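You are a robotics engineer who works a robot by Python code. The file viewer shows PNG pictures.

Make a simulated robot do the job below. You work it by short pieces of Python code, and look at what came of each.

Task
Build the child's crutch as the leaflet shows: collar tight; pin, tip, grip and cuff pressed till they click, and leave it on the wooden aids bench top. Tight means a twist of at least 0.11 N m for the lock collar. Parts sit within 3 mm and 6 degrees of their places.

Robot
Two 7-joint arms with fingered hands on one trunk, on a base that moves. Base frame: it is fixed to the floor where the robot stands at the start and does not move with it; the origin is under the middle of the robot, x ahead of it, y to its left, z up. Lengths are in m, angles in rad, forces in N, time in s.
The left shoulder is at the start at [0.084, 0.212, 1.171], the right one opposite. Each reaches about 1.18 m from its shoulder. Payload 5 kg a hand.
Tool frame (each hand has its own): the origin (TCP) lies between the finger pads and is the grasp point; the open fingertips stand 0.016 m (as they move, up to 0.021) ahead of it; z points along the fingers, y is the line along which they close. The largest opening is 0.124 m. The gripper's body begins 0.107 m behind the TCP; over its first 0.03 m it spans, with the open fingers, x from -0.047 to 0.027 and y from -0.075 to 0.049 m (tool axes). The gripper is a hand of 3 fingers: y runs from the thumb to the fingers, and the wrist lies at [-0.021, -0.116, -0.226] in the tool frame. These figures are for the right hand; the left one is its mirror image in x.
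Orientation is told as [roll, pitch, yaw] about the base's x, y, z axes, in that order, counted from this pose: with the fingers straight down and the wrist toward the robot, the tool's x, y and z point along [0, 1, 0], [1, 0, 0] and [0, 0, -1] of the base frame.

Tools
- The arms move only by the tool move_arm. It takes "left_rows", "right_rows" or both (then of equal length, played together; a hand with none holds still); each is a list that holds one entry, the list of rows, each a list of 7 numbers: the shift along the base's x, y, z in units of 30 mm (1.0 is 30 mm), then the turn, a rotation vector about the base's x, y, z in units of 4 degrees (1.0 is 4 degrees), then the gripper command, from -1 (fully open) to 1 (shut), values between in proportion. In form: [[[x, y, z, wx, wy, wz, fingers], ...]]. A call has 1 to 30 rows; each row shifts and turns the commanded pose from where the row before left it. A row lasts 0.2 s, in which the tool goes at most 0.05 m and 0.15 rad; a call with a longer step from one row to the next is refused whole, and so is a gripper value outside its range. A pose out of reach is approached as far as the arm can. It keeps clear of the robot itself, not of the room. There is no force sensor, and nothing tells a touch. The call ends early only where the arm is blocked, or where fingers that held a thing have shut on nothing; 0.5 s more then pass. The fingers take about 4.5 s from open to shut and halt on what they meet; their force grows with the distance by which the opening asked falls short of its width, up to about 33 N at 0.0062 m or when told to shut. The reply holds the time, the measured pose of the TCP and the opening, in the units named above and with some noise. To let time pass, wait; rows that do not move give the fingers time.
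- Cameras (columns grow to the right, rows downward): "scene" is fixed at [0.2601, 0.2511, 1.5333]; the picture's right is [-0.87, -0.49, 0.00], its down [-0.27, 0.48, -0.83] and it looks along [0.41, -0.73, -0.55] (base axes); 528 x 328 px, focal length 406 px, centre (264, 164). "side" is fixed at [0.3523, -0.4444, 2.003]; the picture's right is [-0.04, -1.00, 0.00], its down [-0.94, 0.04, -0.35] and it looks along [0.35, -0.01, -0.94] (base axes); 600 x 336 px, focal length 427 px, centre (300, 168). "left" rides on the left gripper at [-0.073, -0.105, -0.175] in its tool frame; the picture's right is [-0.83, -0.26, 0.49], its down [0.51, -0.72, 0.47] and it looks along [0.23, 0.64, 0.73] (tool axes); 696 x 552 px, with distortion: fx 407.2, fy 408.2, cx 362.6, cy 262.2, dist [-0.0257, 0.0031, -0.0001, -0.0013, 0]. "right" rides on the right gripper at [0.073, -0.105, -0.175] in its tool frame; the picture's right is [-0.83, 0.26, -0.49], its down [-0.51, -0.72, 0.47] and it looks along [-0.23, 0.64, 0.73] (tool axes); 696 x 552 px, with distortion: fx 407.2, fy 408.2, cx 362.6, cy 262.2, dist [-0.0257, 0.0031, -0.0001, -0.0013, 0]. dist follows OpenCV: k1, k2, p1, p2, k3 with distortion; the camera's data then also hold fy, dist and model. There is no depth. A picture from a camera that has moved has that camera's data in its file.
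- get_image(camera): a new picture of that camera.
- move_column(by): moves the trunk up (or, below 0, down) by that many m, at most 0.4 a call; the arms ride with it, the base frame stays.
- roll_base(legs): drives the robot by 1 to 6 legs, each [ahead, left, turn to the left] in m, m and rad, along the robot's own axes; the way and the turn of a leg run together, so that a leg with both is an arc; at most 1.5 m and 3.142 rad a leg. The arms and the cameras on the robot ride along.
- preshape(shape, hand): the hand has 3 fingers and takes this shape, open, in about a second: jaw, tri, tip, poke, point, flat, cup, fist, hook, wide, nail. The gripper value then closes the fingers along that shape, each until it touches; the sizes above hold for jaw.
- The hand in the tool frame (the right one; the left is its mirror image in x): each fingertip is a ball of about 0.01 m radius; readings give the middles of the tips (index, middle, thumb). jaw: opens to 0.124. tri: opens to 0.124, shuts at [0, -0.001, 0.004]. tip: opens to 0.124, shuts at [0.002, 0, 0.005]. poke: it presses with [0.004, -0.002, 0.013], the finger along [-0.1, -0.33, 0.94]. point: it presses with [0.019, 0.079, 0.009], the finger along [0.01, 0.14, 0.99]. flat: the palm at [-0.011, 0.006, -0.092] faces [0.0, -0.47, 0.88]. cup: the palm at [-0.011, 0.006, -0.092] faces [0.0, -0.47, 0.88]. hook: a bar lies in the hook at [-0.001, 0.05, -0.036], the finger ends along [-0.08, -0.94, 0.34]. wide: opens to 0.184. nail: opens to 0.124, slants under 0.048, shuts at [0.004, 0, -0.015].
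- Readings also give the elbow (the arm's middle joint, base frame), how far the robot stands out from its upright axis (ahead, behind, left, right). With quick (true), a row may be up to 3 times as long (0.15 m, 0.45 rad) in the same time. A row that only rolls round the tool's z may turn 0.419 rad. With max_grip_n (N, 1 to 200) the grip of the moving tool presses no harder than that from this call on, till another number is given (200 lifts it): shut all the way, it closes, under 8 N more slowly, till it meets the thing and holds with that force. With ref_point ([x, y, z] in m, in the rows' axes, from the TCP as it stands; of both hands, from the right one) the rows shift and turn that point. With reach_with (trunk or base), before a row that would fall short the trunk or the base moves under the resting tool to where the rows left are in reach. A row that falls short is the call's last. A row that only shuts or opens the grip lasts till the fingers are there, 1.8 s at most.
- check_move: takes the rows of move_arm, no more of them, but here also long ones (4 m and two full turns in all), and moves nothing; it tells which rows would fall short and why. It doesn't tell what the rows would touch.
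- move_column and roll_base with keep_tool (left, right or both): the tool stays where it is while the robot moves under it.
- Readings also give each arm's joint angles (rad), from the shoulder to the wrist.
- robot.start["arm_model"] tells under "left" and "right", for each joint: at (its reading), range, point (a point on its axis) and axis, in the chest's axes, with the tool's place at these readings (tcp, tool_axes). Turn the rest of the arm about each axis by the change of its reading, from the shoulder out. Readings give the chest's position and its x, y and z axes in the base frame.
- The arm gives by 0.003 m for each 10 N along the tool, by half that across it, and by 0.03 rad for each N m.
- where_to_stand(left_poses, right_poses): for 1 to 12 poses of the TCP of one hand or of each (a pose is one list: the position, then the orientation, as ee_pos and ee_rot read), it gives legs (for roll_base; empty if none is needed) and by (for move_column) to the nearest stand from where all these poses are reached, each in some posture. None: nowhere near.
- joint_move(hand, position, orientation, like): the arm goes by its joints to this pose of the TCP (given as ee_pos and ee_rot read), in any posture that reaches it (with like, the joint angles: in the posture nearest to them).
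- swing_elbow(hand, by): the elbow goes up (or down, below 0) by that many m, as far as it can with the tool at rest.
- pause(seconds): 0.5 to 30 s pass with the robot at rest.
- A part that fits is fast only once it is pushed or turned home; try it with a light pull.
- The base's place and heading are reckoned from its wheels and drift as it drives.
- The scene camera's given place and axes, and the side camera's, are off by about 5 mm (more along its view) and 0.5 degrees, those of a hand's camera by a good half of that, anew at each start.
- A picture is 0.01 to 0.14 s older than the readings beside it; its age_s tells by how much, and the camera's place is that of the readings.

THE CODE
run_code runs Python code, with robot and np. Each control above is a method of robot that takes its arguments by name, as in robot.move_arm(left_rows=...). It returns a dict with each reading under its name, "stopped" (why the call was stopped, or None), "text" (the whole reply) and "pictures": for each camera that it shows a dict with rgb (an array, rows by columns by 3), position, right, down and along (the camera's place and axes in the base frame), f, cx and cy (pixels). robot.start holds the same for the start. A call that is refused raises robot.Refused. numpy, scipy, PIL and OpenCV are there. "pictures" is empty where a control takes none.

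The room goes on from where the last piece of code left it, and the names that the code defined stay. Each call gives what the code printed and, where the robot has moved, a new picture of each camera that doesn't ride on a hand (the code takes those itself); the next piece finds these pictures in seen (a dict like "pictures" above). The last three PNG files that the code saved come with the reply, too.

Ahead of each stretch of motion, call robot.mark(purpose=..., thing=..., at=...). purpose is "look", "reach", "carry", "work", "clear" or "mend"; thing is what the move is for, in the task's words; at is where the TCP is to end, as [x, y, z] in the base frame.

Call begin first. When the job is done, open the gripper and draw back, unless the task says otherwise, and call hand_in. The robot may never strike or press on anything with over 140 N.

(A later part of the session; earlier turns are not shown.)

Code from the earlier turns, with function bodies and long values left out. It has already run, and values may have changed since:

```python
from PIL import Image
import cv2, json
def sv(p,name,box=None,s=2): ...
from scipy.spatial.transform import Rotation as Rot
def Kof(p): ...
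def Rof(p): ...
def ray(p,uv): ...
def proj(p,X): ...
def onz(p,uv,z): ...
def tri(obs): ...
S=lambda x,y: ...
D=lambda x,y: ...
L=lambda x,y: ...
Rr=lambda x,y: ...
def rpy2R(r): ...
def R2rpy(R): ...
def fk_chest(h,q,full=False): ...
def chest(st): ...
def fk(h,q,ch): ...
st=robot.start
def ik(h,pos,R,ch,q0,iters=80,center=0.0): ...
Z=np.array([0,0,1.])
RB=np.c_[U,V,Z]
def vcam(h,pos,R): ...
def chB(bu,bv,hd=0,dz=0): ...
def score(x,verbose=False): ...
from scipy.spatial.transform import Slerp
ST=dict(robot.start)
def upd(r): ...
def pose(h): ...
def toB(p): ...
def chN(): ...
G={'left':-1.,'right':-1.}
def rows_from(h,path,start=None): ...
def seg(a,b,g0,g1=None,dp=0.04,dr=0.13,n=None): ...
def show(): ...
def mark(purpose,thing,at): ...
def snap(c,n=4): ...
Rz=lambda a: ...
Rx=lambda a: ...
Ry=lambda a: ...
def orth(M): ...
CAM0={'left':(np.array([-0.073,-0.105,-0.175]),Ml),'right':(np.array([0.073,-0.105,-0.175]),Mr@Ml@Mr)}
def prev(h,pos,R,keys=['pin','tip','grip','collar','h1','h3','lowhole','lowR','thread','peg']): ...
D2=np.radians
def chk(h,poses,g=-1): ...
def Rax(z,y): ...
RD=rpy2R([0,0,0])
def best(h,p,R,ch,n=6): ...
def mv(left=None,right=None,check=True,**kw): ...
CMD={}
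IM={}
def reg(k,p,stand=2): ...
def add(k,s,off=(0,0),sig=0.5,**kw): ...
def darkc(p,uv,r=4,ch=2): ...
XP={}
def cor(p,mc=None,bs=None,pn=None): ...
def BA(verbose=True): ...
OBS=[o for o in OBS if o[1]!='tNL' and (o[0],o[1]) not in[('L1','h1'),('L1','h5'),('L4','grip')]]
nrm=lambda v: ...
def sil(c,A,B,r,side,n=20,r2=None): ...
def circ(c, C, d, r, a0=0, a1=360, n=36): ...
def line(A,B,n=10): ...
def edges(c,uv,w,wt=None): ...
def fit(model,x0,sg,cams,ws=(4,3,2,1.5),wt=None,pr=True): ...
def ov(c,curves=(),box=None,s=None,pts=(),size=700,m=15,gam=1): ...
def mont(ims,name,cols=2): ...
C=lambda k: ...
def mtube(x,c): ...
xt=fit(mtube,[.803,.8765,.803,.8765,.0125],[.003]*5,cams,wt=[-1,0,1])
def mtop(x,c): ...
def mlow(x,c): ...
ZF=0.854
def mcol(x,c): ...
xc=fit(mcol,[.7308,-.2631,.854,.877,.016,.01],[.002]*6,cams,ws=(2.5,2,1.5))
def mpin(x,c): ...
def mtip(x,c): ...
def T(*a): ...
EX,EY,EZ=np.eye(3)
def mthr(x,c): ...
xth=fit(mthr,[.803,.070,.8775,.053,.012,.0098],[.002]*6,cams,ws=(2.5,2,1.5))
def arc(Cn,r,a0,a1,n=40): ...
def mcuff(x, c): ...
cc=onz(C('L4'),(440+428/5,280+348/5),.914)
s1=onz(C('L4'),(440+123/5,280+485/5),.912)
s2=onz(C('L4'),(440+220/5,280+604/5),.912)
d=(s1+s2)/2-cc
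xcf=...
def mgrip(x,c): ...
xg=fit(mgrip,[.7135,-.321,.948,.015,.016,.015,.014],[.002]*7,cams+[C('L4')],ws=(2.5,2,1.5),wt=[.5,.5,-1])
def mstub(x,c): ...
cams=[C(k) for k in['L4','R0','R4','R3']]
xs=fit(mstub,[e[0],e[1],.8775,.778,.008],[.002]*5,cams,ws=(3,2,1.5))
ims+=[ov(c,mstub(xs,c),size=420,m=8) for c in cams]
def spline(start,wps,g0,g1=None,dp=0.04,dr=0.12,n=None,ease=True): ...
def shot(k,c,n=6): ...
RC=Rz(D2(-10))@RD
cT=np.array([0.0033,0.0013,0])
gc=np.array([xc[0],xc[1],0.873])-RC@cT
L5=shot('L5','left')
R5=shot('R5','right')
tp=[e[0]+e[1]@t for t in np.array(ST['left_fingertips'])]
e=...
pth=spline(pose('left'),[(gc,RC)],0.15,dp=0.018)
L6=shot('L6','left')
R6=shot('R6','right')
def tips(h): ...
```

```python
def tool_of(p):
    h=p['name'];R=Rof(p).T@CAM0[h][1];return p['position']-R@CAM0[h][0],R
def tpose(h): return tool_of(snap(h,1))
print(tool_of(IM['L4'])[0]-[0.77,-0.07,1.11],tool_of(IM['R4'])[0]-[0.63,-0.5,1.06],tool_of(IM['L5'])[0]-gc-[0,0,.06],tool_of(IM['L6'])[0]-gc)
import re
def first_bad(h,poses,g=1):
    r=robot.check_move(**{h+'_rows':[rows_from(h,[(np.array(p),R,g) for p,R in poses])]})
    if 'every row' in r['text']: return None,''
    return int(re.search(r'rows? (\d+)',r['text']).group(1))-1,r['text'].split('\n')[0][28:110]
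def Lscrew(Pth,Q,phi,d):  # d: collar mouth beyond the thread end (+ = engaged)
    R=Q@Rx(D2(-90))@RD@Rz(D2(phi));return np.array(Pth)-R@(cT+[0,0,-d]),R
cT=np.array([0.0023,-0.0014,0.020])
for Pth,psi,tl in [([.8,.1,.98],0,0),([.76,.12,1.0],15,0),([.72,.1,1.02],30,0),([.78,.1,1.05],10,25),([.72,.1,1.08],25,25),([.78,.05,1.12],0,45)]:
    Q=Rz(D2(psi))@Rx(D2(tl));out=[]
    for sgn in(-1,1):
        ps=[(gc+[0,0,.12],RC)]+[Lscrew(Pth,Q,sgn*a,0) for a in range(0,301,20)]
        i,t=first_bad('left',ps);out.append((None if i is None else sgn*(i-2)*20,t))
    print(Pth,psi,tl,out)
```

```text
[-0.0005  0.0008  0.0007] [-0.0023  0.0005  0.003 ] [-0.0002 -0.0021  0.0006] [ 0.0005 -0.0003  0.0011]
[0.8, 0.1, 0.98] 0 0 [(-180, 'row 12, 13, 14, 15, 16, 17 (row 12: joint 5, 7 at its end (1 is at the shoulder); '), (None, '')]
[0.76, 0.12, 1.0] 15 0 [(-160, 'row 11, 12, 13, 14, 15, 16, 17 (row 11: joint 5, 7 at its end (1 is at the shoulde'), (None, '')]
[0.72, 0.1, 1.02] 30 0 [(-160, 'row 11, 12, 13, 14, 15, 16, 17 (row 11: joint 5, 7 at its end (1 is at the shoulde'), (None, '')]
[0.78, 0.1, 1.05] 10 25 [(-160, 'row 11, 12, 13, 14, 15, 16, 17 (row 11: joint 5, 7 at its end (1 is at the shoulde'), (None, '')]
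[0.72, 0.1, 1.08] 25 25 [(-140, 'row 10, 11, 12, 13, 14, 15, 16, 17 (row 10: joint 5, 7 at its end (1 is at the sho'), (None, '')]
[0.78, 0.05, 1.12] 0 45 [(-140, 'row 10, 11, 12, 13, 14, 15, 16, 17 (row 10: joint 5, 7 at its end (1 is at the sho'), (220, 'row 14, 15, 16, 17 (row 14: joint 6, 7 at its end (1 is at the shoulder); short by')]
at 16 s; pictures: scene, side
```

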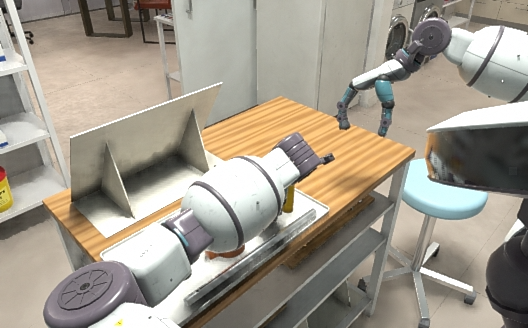

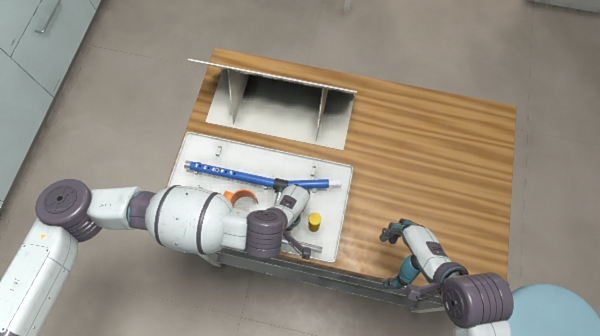

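```python
def rect(c,O,a,b,ra,rb,s=4000,grid=0.01,gam=1):
    A=np.arange(ra[0],ra[1],1/s);B=np.arange(rb[0],rb[1],1/s);ga,gb=np.meshgrid(A,B)
    X=np.array(O)+ga[...,None]*a+gb[...,None]*b;uv=(proj(c,X.reshape(-1,3)).reshape(len(B),len(A),2)-.5).astype(np.float32)
    im=cv2.remap(c['rgb'],uv[...,0],uv[...,1],cv2.INTER_CUBIC)
    if gam!=1: im=(255*(im/255.)**gam).astype(np.uint8)
    if grid:
        for x in np.arange(np.ceil(ra[0]/grid),ra[1]/grid)*grid:
            for y in np.arange(np.ceil(rb[0]/grid),rb[1]/grid)*grid: cv2.circle(im,(int(round((x-ra[0])*s)),int(round((y-rb[0])*s))),1,(255,0,255),-1)
            cv2.putText(im,'%d'%round(x*1000),(int((x-ra[0])*s)-10,12),0,.35,(255,0,0),1)
        for y in np.arange(np.ceil(rb[0]/grid),rb[1]/grid)*grid: cv2.putText(im,'%d'%round(y*1000),(0,int((y-rb[0])*s)+4),0,.35,(255,0,0),1)
    return im
ims=[]
for k in['R5','R6']:
    e=IM[k]['ee']['left'];ims.append(rect(C(k),e[0],e[1][:,1],e[1][:,2],(-.12,.08),(-.13,.04)))
mont(ims,'a.png')
mont([rect(C('L4'),[0,0,.862],EY,EX,(-.3,.06),(.6,.86)),rect(C('R4'),[0,0,.862],EY,EX,(-.4,-.04),(.6,.7))],'b.png',1)
```

```text
a.png cell 800 680
b.png cell 1441 1040
at 16 s; pictures: a.png
```

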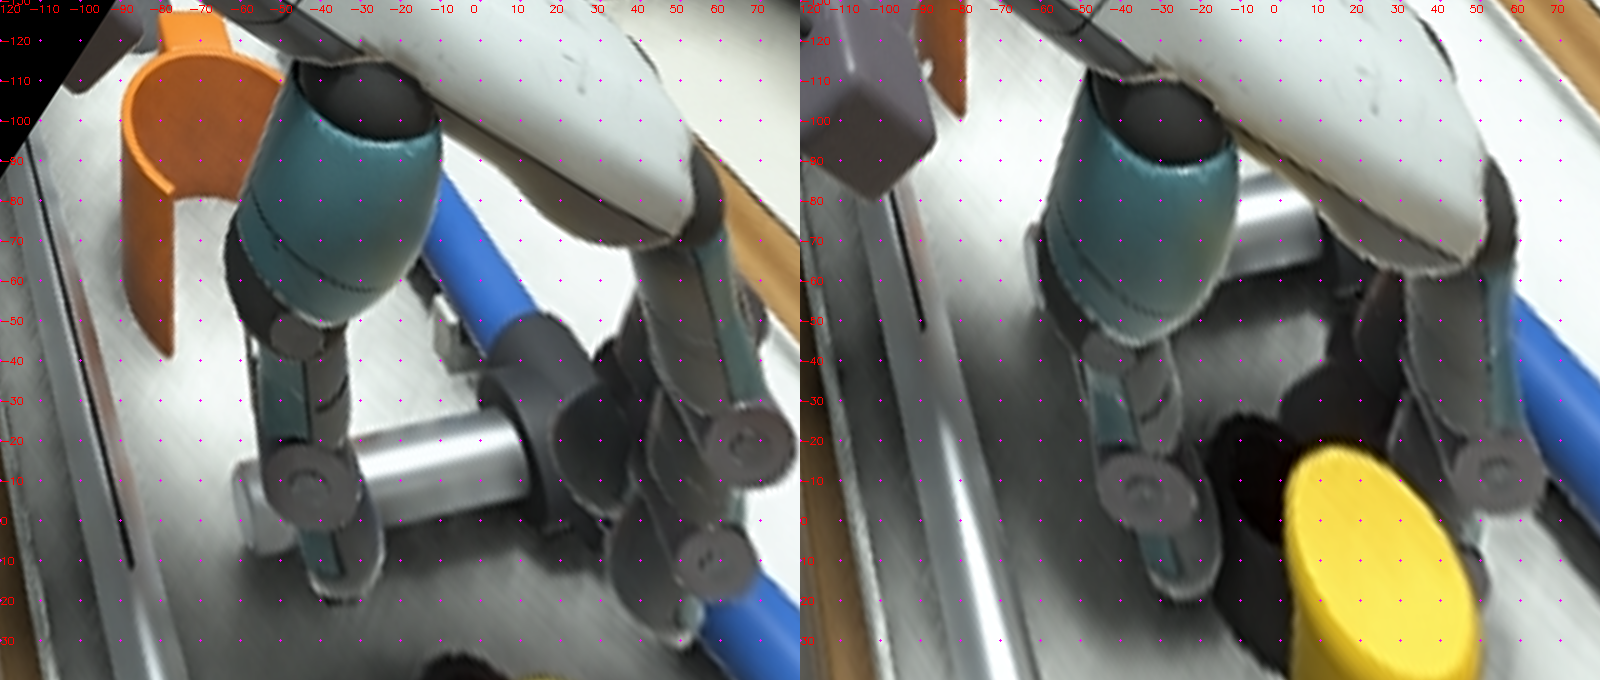

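```python
RF=Ry(D2(10))@Rx(D2(18))@RD;fT=np.array([-0.002,-0.0015,0.0045])
gf=np.array([0.8029,-0.098,0.8772])-RF@fT
Pth=np.array([.79,.09,.97]);I3=np.eye(3)
LW=[(gc+[0,0,.075],RC),(np.array([.74,-.16,1.02]),Rx(D2(-22))@RD@Rz(D2(-5))),(np.array([.77,.06,1.02]),Rx(D2(-55))@RD@Rz(D2(-40))),(np.array([.79,.18,1.0]),Rx(D2(-82))@RD@Rz(D2(-105)))]
lp=spline(pose('left'),LW,1,dp=0.035,dr=0.13);print(len(lp))
rp=spline(pose('right'),[(gf+[-.03,-.06,.13],RF),(gf+[0,-.008,.06],RF)],-0.3,0.38,dp=0.042);print(len(rp))
rp=[(*pose('right'),-0.3)]*(len(lp)-len(rp))+rp
for a,b in list(zip(lp,rp))[::3]: print(a[0],b[0],np.linalg.norm(a[0]+a[1]@CAM0['left'][0]-b[0]-b[1]@CAM0['right'][0]).round(3))
mark('carry','lock collar',Lscrew(Pth,I3,-170,0)[0])
mv(lp,rp);show()
L7=shot('L7','left');R7=shot('R7','right')
mont([ov(L7,mtube(xt,L7),box=(0,0,696,552),s=1,pts=list(XP.values())),ov(R7,mtube(xt,R7),box=(0,0,696,552),s=2,pts=list(XP.values()))],'a.png')
```

```text
25
13
[ 0.7292 -0.2668  0.8997] [ 0.6286 -0.5001  1.06  ] 0.272
[ 0.7293 -0.2616  0.9642] [ 0.6286 -0.5001  1.06  ] 0.241
[ 0.7377 -0.1809  1.0169] [ 0.6286 -0.5001  1.06  ] 0.325
[ 0.7508 -0.0752  1.02  ] [ 0.6286 -0.5001  1.06  ] 0.467
[0.7669 0.0393 1.02  ] [ 0.6405 -0.4682  1.0597] 0.597
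[0.7766 0.1026 1.0185] [ 0.6821 -0.3622  1.0545] 0.586
[0.7836 0.1475 1.0131] [ 0.7323 -0.2454  1.0375] 0.538
[0.7879 0.1723 1.0066] [ 0.7762 -0.1557  1.011 ] 0.489
[0.79 0.18 1.  ] [ 0.8052 -0.1055  0.9418] 0.46
left err mm [ -62.1 -444.1  -50.1] deg [ 50.52 -80.3  -90.76] w 0.0046
right err mm [-176.7 -394.2  118.5] deg [ 3.8  -1.79  7.08] w 0.0805
STOPPED t: 16.9
left_ee_pos: [0.6378, -0.439, 0.9499]
left_ee_rot: [-0.019, -0.001, -0.42]
left_gripper_width: 0.0046
left_shape: jaw
left_fingertips: [[-0.009, 0.0104, 0.0054], [0.0145, 0.0103, 0.0051], [0.0004, -0.013, 0.0035]]
left_joint angles: [1.969, 0.131, -1.401, 1.731, 0.805, -1.6, 1.358]
left_elbow: [0.6192, 0.0578, 1.1065]
right_ee_pos: [0.4823, -0.642, 1.0603]
right_ee_rot: [0.379, 0.139, -0.121]
right_gripper_width: 0.0805
right_shape: jaw
right_fingertips: [[0.0077, 0.0499, 0.0049], [-0.0149, 0.0497, 0.0057], [0.0001, -0.0507, 0.0041]]
right_joint angles: [0.094, 1.543, 0.707, 1.899, 1.843, -1.237, 0.321]
right_elbow: [-0.0445, -0.7249, 1.1688]
left joints allow a turn about the tool's z of: [3.84, -1.92]
right joints allow a turn about the tool's z of: [3.316, -2.793]
trunk travel left (down, up): [-0.366, 0.197]
robot x, y, heading: [0.0204, -0.0288, -0.265]
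stands out: [0.766, 0.281, 0.306, 0.764]
chest position: [0.0862, -0.0449, 1.1837]
chest axes: [[0.8225, -0.2173, -0.5256], [0.2552, 0.9669, -0.0004], [0.5083, -0.1338, 0.8507]]
stopped in row 4 (left hand): the held thing left the tool; the commanded pose is now the measured one
t 16.9 stopped stopped in row 4 (left hand): the held thing left the tool; the commanded pose is now the measured one base [0.0204, -0.0288, -0.265] chest [0.0862, -0.0449, 1.1837]
left [ 0.7279 -0.2641  0.9499] [-1.1 -0.1 -9.5] w 0.0046 q [1.969, 0.131, -1.401, 1.731, 0.805, -1.6, 1.358] elb [0.5846 0.212  1.1065]
right [ 0.6286 -0.4997  1.0603] [21.7  8.   7.7] w 0.0805 q [0.094, 1.543, 0.707, 1.899, 1.843, -1.237, 0.321] elb [ 0.1397 -0.7127  1.1688]
a.png cell 1392 1104
at 17 s; pictures: scene, side
```

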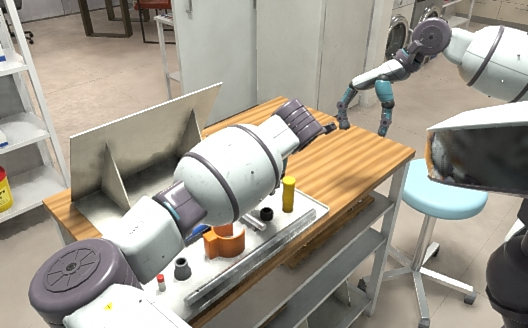

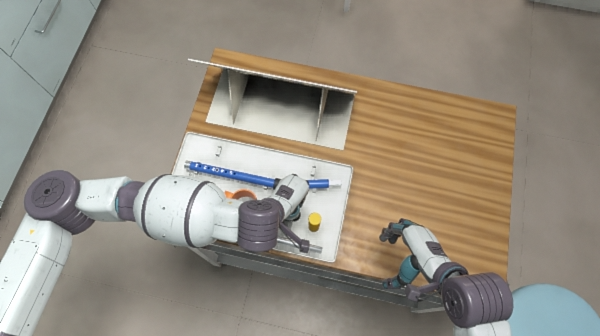

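```python
def ball(c,X,r,a0=0,a1=360,n=40):
    w=nrm(X-c['position']);a=nrm(c['right']-w*(w@c['right']));b=np.cross(w,a);t=D2(np.linspace(a0,a1,n))[:,None];return X+r*(np.cos(t)*a+np.sin(t)*b)
S7=shot('S7','scene')
ims=[]
for k in['L5','R5','S5','L6','R6','L7','R7','S7']:
    c=C(k);e=IM[k]['ee']['left'];tp=[e[0]+e[1]@t for t in IM[k]['tips']['left']]
    ims.append(ov(c,mcol(xc,c)+[ball(c,t,.01) for t in tp],m=12,size=640,gam=.6))
mont(ims,'a.png',3)
xc2=fit(mcol,xc,[.002,.002,.002,.002,.0005,.0005],[C('L7'),C('S7')],ws=(4,2,1.5))
```

```text
a.png cell 640 640
fit [ 0.7318 -0.2628  0.8527  0.8751  0.017   0.0101] sd(e-3) [0.23 0.13 0.58 0.47 0.14 0.14] n 116 med 0.18
at 17 s; pictures: a.png
```

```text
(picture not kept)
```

```python
gc=np.array([0.7312,-0.2630,0.8693])-RC@np.array([0.0025,-0.0005,0])
mark('mend','lock collar',gc)
e=pose('left')
pth=seg(e,(gc+[0,0,.035],RC),0.15,n=7)+seg((gc+[0,0,.035],RC),(gc,RC),0.15,n=4)
mv(pth,max_grip_n=12);print(tpose('left')[0]-gc)
def rel(h,rows,**kw):
    # rows: (dpos bench, drot bench rad, grip)
    a=[[float(x) for x in np.r_[RB@np.array(d,float)/0.03,RB@np.array(w,float)/D2(4),g]] for d,w,g in rows]
    r=upd(robot.move_arm(**{h+'_rows':[a]},**kw));G[h]=rows[-1][2];p,R=pose(h)
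    print(h,p,np.degrees(R2rpy(R)).round(2),'w',ST[h+'_gripper_width'],ST[h+'_fingertips'],r['stopped']);return r
O3=np.zeros(3)
rel('left',[(O3,O3,1)]*2)
L8=shot('L8','left');R8=shot('R8','right')
mark('carry','lock collar',Lscrew(Pth,I3,-170,0)[0])
rel('left',[([0,0,.006],O3,1),([0,0,.008],O3,1),([0,0,.012],O3,1),([0,0,.016],O3,1),([0,0,.018],O3,1)])
L9=shot('L9','left');R9=shot('R9','right');S9=shot('S9','scene')
ims=[]
for k in['L8','R8','L9','R9','S9']:
    c=C(k);e=IM[k]['ee']['left'];tp=[e[0]+e[1]@t for t in IM[k]['tips']['left']]
    ims.append(ov(c,[ball(c,t,.01) for t in tp],m=22,size=640,gam=.6))
mont(ims,'a.png',3)
```

```text
left err mm [ 0.3 -0.9 -0.1] deg [ 0.08 -0.19  0.02] w 0.052
[ 0.0018 -0.0015  0.0019]
left [ 0.7326 -0.266   0.8688] [ 0.06  0.   -9.98] w 0.0259 [[-0.0092, 0.0211, 0.0038], [0.0164, 0.0214, 0.0048], [0.0002, -0.0237, 0.003]] None
left [ 0.7316 -0.266   0.9312] [ 0.17 -0.23 -9.98] w 0.0243 [[-0.0087, 0.0212, 0.0043], [0.015, 0.021, 0.0045], [0.0001, -0.0254, 0.0031]] None
a.png cell 612 567
at 23 s; pictures: scene, side, a.png
```

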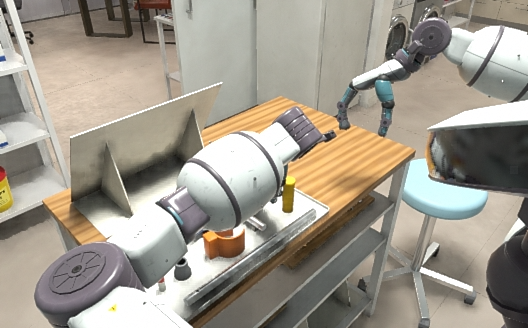

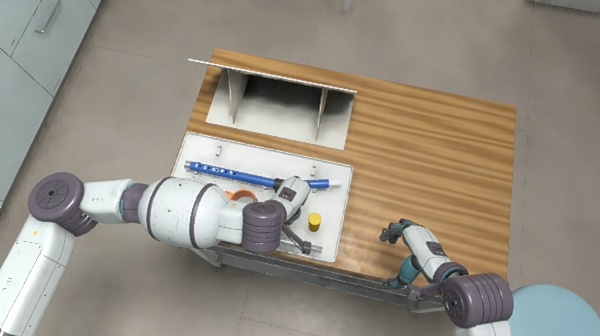

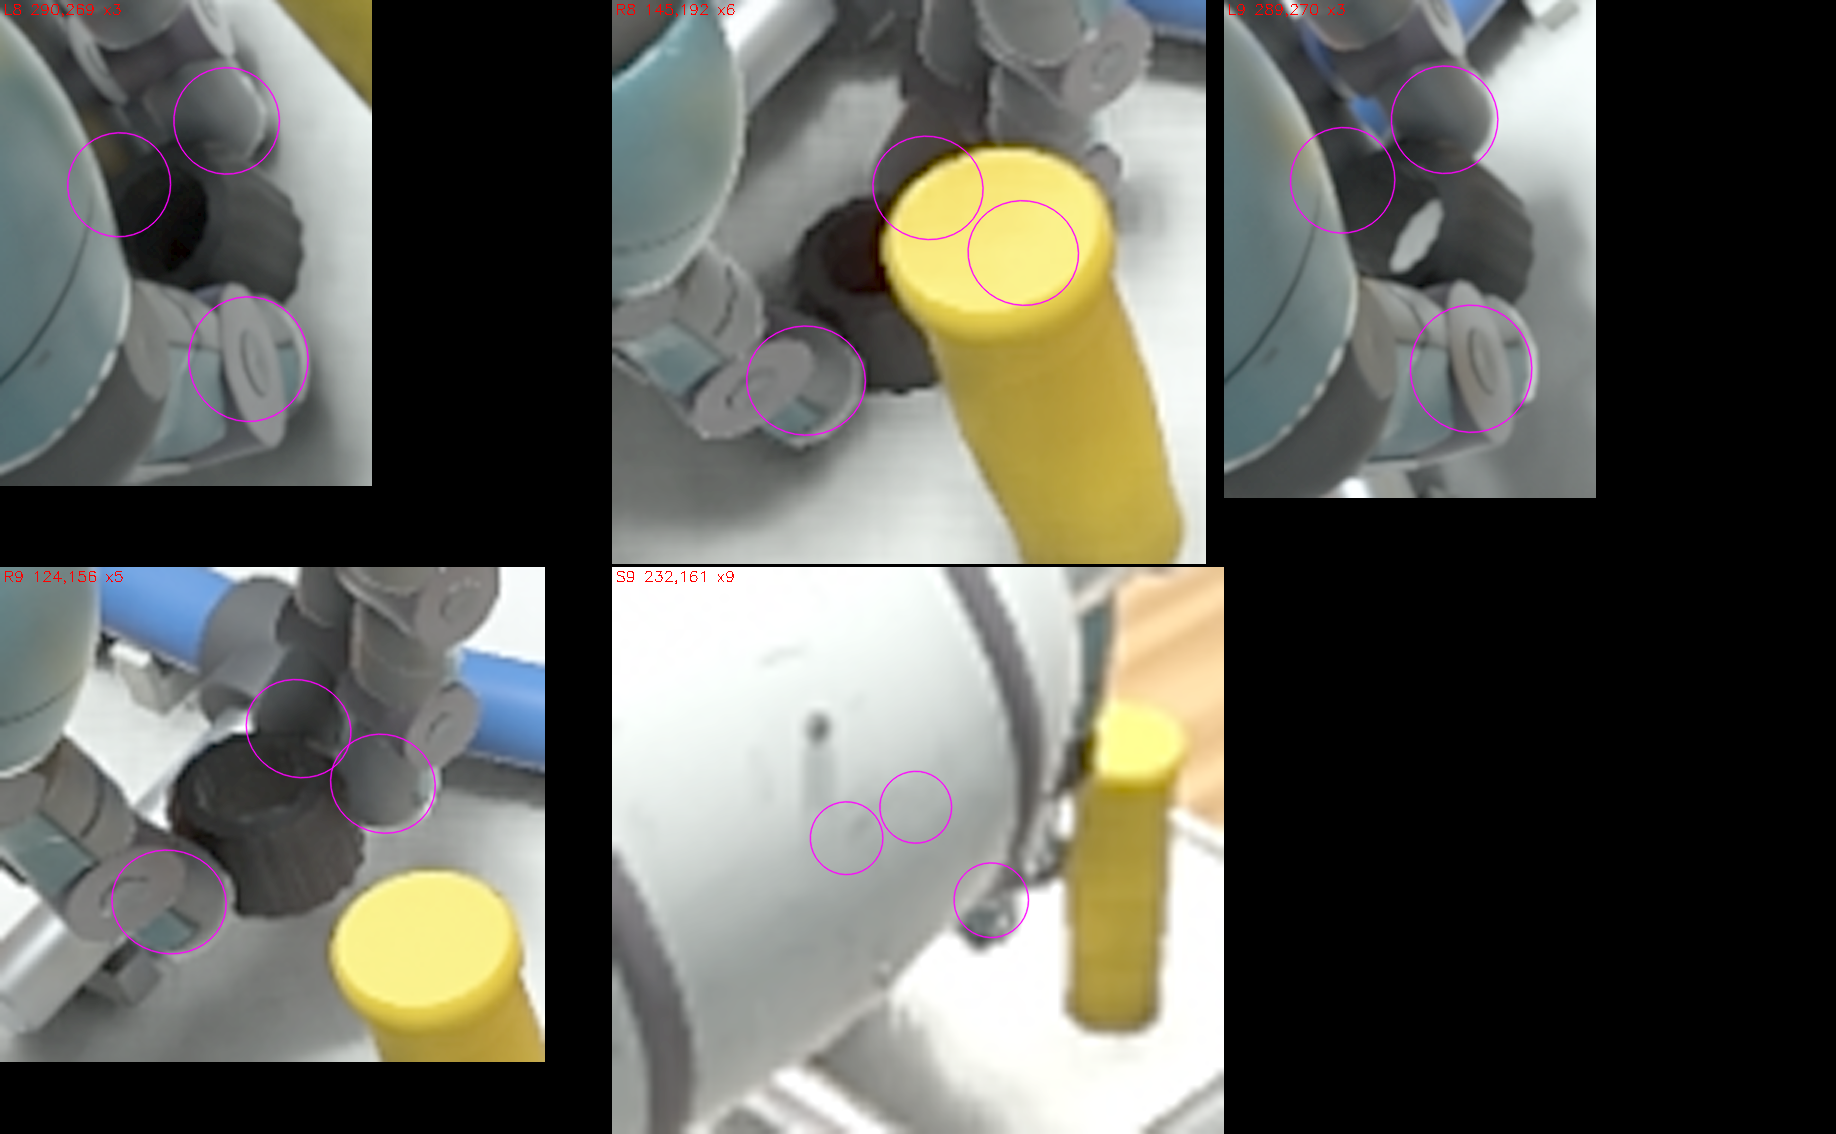

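```python
NK={'left':0,'right':0}
def meas(h):
    a=pose(h);b=tpose(h);return (a[0]+b[0])/2,Rot.from_matrix([a[1],b[1]]).mean().as_matrix()
for h in NK: CMD[h]=meas(h);NK[h]=1
def mv(left=None,right=None,check=True,learn=True,**kw):
    a={};n=max(len(left or []),len(right or []));hs=[(h,p) for h,p in(('left',left),('right',right)) if p]
    for h,pth in hs: a[h+'_rows']=[rows_from(h,list(pth)+[pth[-1]]*(n-len(pth)),CMD[h])]
    if check:
        r=robot.check_move(**a)
        if 'every row is in reach' not in r['text']: print(r['text']);raise Exception('not in reach')
    r=upd(robot.move_arm(**a,**kw))
    for h,pth in hs:
        G[h]=pth[-1][2];p,R=meas(h);dp=p-pth[-1][0];dr=Rot.from_matrix(R@pth[-1][1].T).as_rotvec()
        print(h,'err mm',(dp*1000).round(1),'deg',np.degrees(dr).round(2),'w',ST[h+'_gripper_width'],ST[h+'_fingertips'])
        k=0
        if learn and np.linalg.norm(dp)<.004: NK[h]=min(NK[h]+1,6);k=1/NK[h]
        CMD[h]=(pth[-1][0]+k*dp,Rot.from_rotvec(k*dr).as_matrix()@pth[-1][1])
    if r['stopped']:
        print('STOPPED',r['stopped'])
        for h in NK: CMD[h]=meas(h);NK[h]=1
    return r
G['right']=-0.3
LW[0]=(gc+[0,0.005,.10],RC)
lp=spline(CMD['left'],LW,1,dp=0.035,dr=0.13)
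rp=spline(CMD['right'],[(gf+[-.03,-.06,.13],RF),(gf+[0,-.008,.06],RF)],-0.3,0.38,dp=0.042)
rp=[(*CMD['right'],-0.3)]*(len(lp)-len(rp))+rp
mv(lp,rp);show()
L10=shot('L10','left');R10=shot('R10','right')
Image.fromarray(ov(R10,mtube(xt,R10),box=(0,0,696,552),s=2,pts=list(XP.values()))).save('a.png')
Image.fromarray(ov(L10,mtube(xt,L10),box=(0,0,696,552),s=2,pts=list(XP.values()))).save('b.png')
```

```text
left err mm [ 1.   1.  -3.1] deg [-0.31 -0.12 -0.2 ] w 0.0245 [[-0.0089, 0.0203, 0.004], [0.0153, 0.0211, 0.0043], [0.0001, -0.0254, 0.0031]]
right err mm [ 0.4 -0.1  1.6] deg [ 0.08  0.15 -0.02] w 0.0375 [[0.0098, 0.0279, 0.0046], [-0.0149, 0.0294, 0.0052], [-0.0001, -0.0302, 0.0049]]
t 28.5 stopped None base [0.0204, -0.0288, -0.265] chest [0.0855, -0.0447, 1.1838]
left [0.7908 0.181  0.9965] [ 62.1  73.3 153. ] w 0.0245 q [1.534, 0.857, -0.716, 1.522, 1.951, -1.651, 2.32] elb [0.4036 0.5364 1.0103]
right [ 0.8058 -0.1057  0.9431] [18.1 10.2  0. ] w 0.0375 q [-0.581, 2.442, 0.97, 1.831, 1.463, -0.742, 1.325] elb [ 0.4685 -0.5213  1.3204]
at 29 s; pictures: scene, side, a.png, b.png
```

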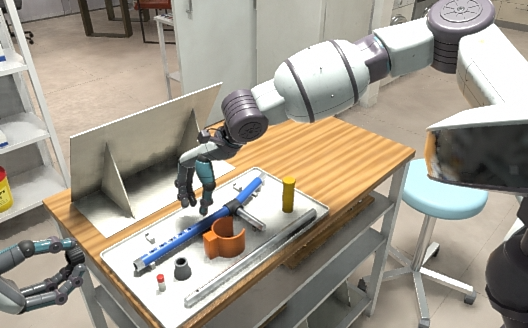

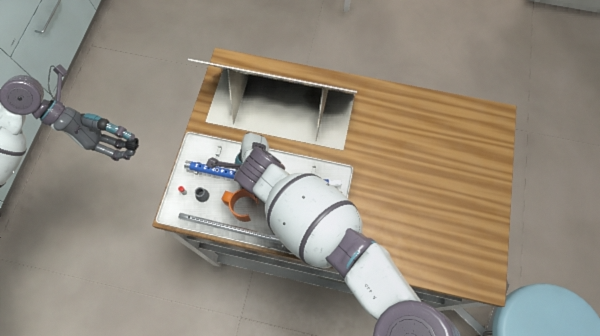

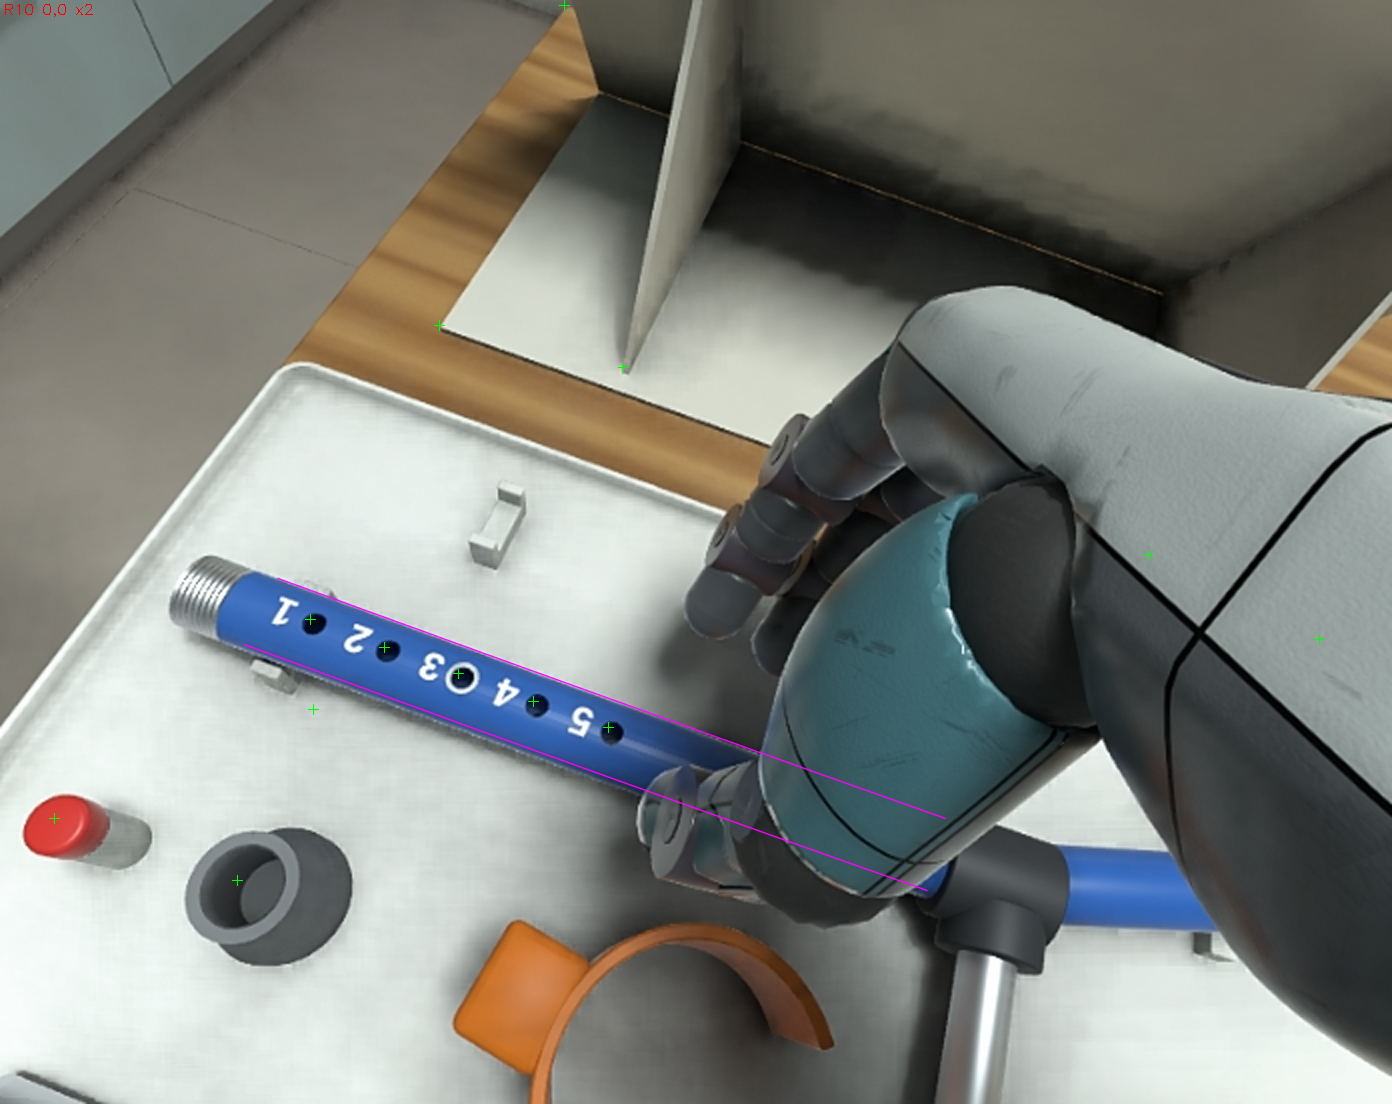

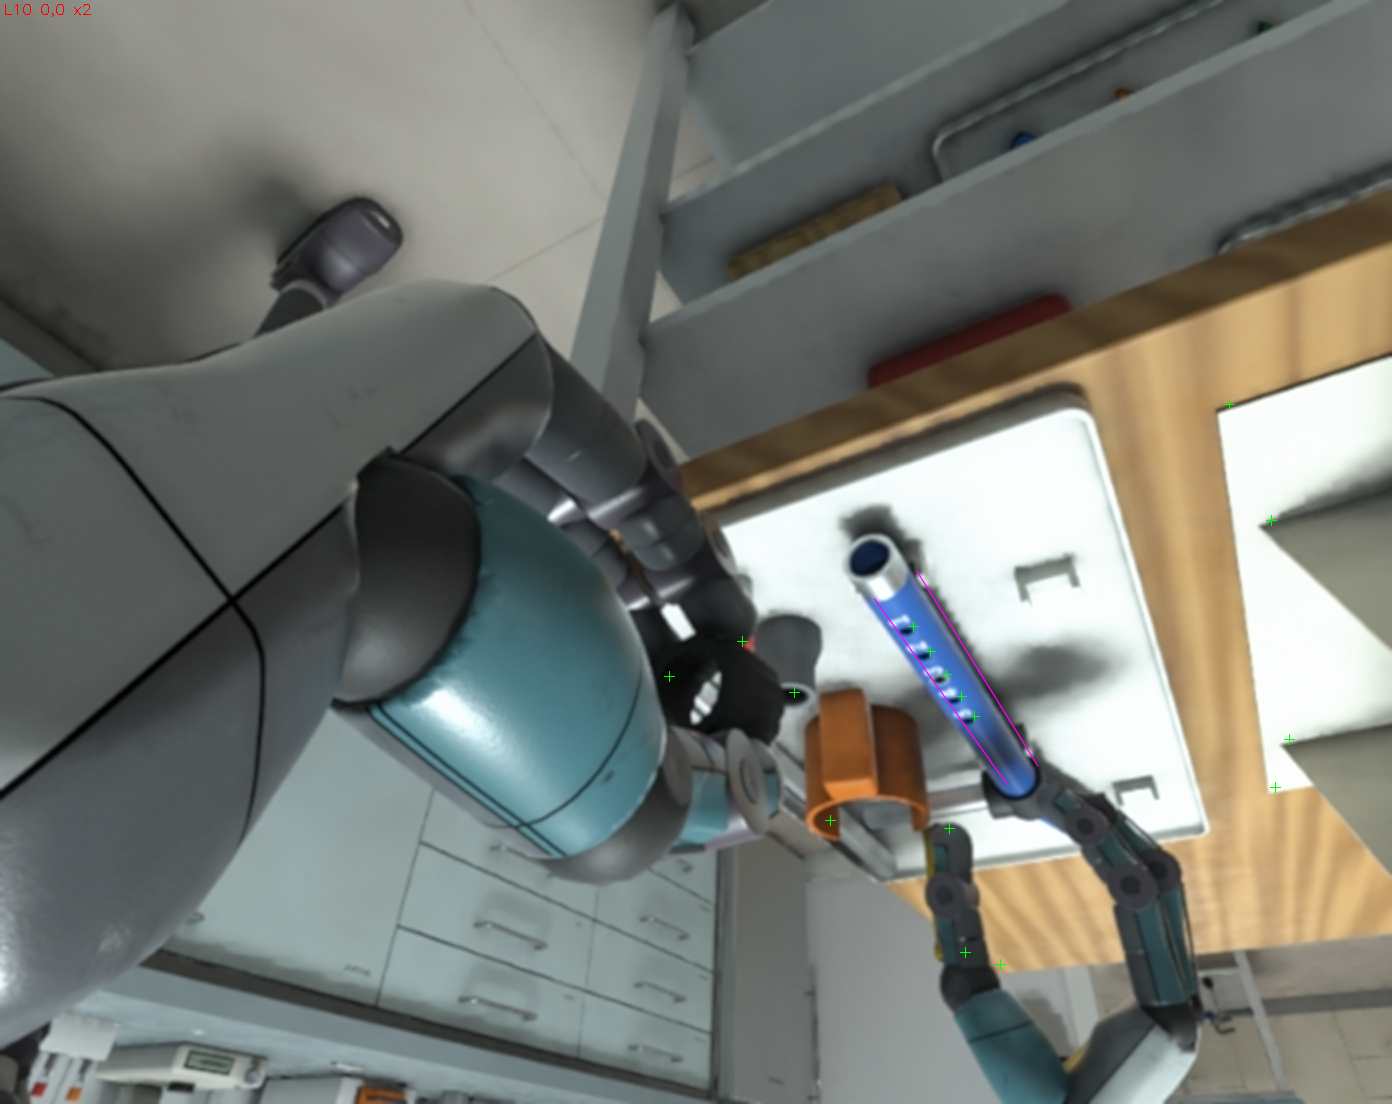

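```python
n0=len(OBS)
add('R10',2,sbL=(441,327),gL=(625,374),h1=(314,623),h2=(388,650),h3=(462,678),h4=(537,705),h5=(612,733),pin=(59,825),tip=(243,887))
add('L10',2,sbL=(1217,410),gL=(1259,526),gR=(1281,745),sbR=(1269,793),h1=(906,630),h2=(924,655),h3=(940,677),h4=(954,698),h5=(968,718))
for o in OBS[n0:]:
    if o[1][0]=='h' and o[0]=='R10': o[2]=darkc(IM['R10'],o[2],8);o[3]=.4
    if o[1] in('pin','gL','gR'): o[3]=0.9
    if o[0]=='L10' and o[1][0]=='h': o[3]=0.8
for k,h in(('L0','left'),('R0','right')): IM[k]['ee']={h:(RB.T@np.array(st[h+'_ee_pos']),RB.T@rpy2R(st[h+'_ee_rot']))}
for k,h,p,r in [('L1','left',[0.8227,0.4808,1.2254],[-11.9,18.9,-30.]),('L3','left',[0.9477,0.2328,1.2239],[-11.5,19.,-44.6]),('R3','right',[0.4359,-0.5955,1.1555],[-0.1,0.1,-0.1]),('L4','left',[0.7693,-0.0697,1.1093],[0.2,16.1,-22.1]),('R4','right',[0.6283,-0.5002,1.0599],[21.8,8.1,7.8])]:
    IM[k]['ee']={h:(np.array(p),rpy2R(D2(r)))}
def blend(p,w):
    if 'raw' not in p: p['raw']=tool_of(p)
    h=p['name'];a=p['raw'];b=p['ee'][h];c=vcam(h,a[0]*(1-w)+b[0]*w,Rot.from_rotvec(w*Rot.from_matrix(b[1]@a[1].T).as_rotvec()).as_matrix()@a[1])
    for k in['position','right','down','along']: p[k]=c[k]
hk=[k for k in IM if k[0] in 'LR' and 'ee' in IM[k]]
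for k in hk:
    blend(IM[k],0);a=IM[k]['raw'];b=IM[k]['ee'][IM[k]['name']];print(k,((a[0]-b[0])*1000).round(1),(Rot.from_matrix(a[1]@b[1].T).as_rotvec()*1000).round(1))
for w in(0,1,.5):
    for k in hk: blend(IM[k],w)
    print('W',w);BA(w==.5)
```

```text
L0 [ 1.2 -2.4  0.7] [ 0.2 -1.4 -0.7]
R0 [-0.1 -0.2  2.1] [-0.5  1.3 -0.7]
L1 [-0.7 -0.4  0. ] [ 3.3 -1.4 -1.8]
L3 [ 0.8 -1.1  1. ] [ 1.1 -0.9 -0.1]
R3 [-1.  -0.4  2.3] [ 1.2 -1.2 -1.8]
L4 [0.2 0.5 1.4] [-0.3  0.2 -0.2]
R4 [-0.6  0.7  3.1] [-1.5 -1.1 -0.2]
L5 [ 1.1 -2.2  0.1] [-0.  -1.3 -0.5]
R5 [0.  0.7 1.6] [ 0.7 -2.3  1.1]
L6 [-0.5 -0.3  0.2] [ 2.8 -1.2 -1.1]
R6 [-0.   0.7  1.7] [ 0.7 -2.3  1. ]
L7 [ 1.4 -2.5  0.3] [ 1.  -2.1  2.3]
R7 [0.1 0.7 1.6] [ 0.5 -2.2  1.1]
L8 [-0.6 -1.7  2.9] [-0.7 -1.9  0.5]
R8 [0.  0.7 1.7] [ 0.7 -2.4  1.1]
L9 [ 0.4 -2.3  0.1] [-0.7  1.7 -0.8]
R9 [0.1 0.8 1.7] [ 0.9 -2.3  1.1]
L10 [ 0.3 -0.   0.8] [-1.6  0.4 -1.2]
R10 [-0.3  0.2  0.6] [-0.9 -1.6 -1.8]
W 0
cost 86.01626190637229 dof 196
left [ 1.   2.  -3.4 -3.1 -2.6  2.3] +- [0.9 0.8 1.1 1.4 1.5 1.5]
right [-0.3 -1.3  1.8 -1.5 -3.9  0.8] +- [0.9 0.9 1.1 1.6 1.6 1.4]
scene [-0.6 -2.8 -6.2 -1.  -3.1  0.5] +- [2.7 2.8 2.7 2.5 2.5 3.1]
side [-0.9 -0.5  0.3 -1.6  1.8  2.1] +- [3.  3.2 2.5 2.6 2.5 2.3]
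base [-0.0015 -0.0036  0.0042]
out L0 tip [1.7555 0.7619]
W 1
cost 84.13805199952 dof 196
left [ 1.8  0.8 -3.2 -0.3 -0.8  1. ] +- [0.9 0.8 1.1 1.4 1.5 1.5]
right [-0.8 -0.7  1.9 -3.2 -3.3  0. ] +- [0.9 0.9 1.1 1.7 1.6 1.4]
scene [ 0.1 -2.9 -5.6  1.2 -1.3  0.5] +- [2.7 2.8 2.7 2.5 2.5 3.1]
side [-0.3 -0.6  2.7 -1.2  3.9  2.8] +- [3.  3.2 2.5 2.6 2.5 2.3]
base [-0.0013 -0.0041  0.0034]
out L0 tip [1.862  0.7343]
W 0.5
cost 79.06141152734102 dof 196
left [ 1.4  1.4 -3.3 -1.7 -1.7  1.7] +- [0.9 0.8 1.1 1.4 1.5 1.5]
right [-0.5 -1.   1.9 -2.3 -3.6  0.4] +- [0.9 0.9 1.1 1.7 1.6 1.4]
scene [-0.3 -2.8 -5.9  0.1 -2.2  0.5] +- [2.7 2.8 2.7 2.5 2.5 3.1]
side [-0.6 -0.5  1.5 -1.4  2.9  2.4] +- [3.  3.2 2.5 2.6 2.5 2.3]
base [-0.0014 -0.0039  0.0038]
collar [ 0.7289 -0.2642  0.8774] [0.8 0.9 1.2]
gL [ 0.9625 -0.0227  0.854 ] [0.7 0.8 1.1]
gR [ 0.9627 -0.2749  0.8544] [0.9 0.9 1.2]
grip [ 0.7109 -0.3214  0.9484] [1.2 1.1 1.6]
h1 [0.801  0.0231 0.8889] [0.5 0.7 0.9]
h2 [ 0.8009 -0.0019  0.8889] [0.5 0.7 0.9]
h3 [ 0.801  -0.0269  0.8891] [0.5 0.7 0.9]
h4 [ 0.8009 -0.052   0.8889] [0.5 0.7 0.9]
h5 [ 0.8008 -0.077   0.8888] [0.5 0.7 0.9]
lend [ 0.6529 -0.2166  0.8744] [0.6 0.9 1.1]
lowhole [0.6573 0.013  0.8726] [0.7 0.9 1.6]
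pin [0.7261 0.0531 0.8927] [0.6 0.8 1.1]
sbL [0.9522 0.0611 0.8525] [0.6 0.7 1. ]
sbR [ 0.9515 -0.3582  0.8542] [0.8 0.9 1.1]
stL [0.9927 0.0609 1.1155] [1.  0.9 1.3]
stR [ 0.9925 -0.3588  1.1141] [2.6 1.3 1.8]
tFL [1.2122 0.1103 0.8507] [1.6 1.1 1.9]
tFR [ 1.2101 -0.8448  0.8509] [4.4 2.8 3.5]
tNR [ 0.617  -0.8448  0.8443] [2.2 3.6 4.5]
tip [0.7277 0.0002 0.8942] [0.5 0.8 1. ]
out L0 tip [1.8079 0.7492]
at 29 s; pictures: none, as the robot has not moved
```

```python
def shot(k,c,n=6):
    p=snap(c,n);reg(k,p,0 if c in('scene','side') else 2);p['ee']={h:pose(h) for h in['left','right']};p['tips']={h:np.array(ST[h+'_fingertips']) for h in['left','right']}
    p['tool']={h:meas(h) for h in['left','right']};p['cmd']=dict(CMD)
    if c in('left','right'): blend(p,.5)
    return cor(p)
def mtube(x,c):
    A=[x[0],0.0 if c['key']=='L4' else 0.045,x[1]];B=np.array([x[2],-0.19,x[3]])
    if c['key']=='R10': B=A+(B-A)*.5
    return [sil(c,A,B,x[4],1,40),sil(c,A,B,x[4],-1,40)]
xt=fit(mtube,[.801,.877,.801,.877,.012],[.003]*5,[C(k) for k in['L0','R0','L3','L4','R4','R10','L10']],wt=[-1,0,1])
xth=fit(mthr,[.801,.0685,.877,.052,.012,.0098],[.002]*6,[C(k) for k in['L0','L1','L3','S','R10','L10']],ws=(2.5,2,1.5))
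gf=np.array([0.8008,-0.100,0.8772])-RF@np.array([-0.002,-0.0015,0.004])
mark('reach','upper tube (frame)',gf)
L0s=Lscrew(Pth,I3,-165,-0.04)
mv(spline(CMD['left'],[L0s],1,n=9),spline(CMD['right'],[(gf,RF)],0.38,n=6))
R11=shot('R11','right')
mv(None,[(*CMD['right'],1)]*2,learn=False,max_grip_n=26)
R12=shot('R12','right');L12=shot('L12','left')
Image.fromarray(ov(R12,mtube(xt,R12)+mthr(xth,R12),box=(0,100,500,500),s=3,pts=list(XP.values()))).save('a.png')
Image.fromarray(ov(L12,[ball(L12,t,.01) for t in tips('right')],m=60,size=900)).save('b.png')
```

```text
fit [0.8008 0.8781 0.8006 0.8778 0.0118] sd(e-3) [0.08 0.22 0.11 0.27 0.03] n 507 med 0.17
fit [0.8011 0.0684 0.8765 0.0521 0.0124 0.0089] sd(e-3) [0.08 0.11 0.17 0.11 0.08 0.26] n 343 med 0.37
left err mm [-0.1 -0.3 -0.4] deg [0.33 0.08 0.31] w 0.0245 [[-0.0093, 0.0209, 0.0049], [0.0143, 0.0209, 0.0049], [0.0001, -0.0254, 0.0031]]
right err mm [ 0.1  0.7 -0.1] deg [0.07 0.07 0.02] w 0.0375 [[0.0098, 0.0279, 0.0046], [-0.0149, 0.0294, 0.0052], [-0.0001, -0.0302, 0.0049]]
right err mm [-0.1  0.5 -0.2] deg [ 0.05 -0.05 -0.09] w 0.0205 [[0.0092, 0.017, 0.0048], [-0.0154, 0.0194, 0.0038], [-0.0002, -0.0223, 0.003]]
at 32 s; pictures: scene, side, a.png, b.png
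```

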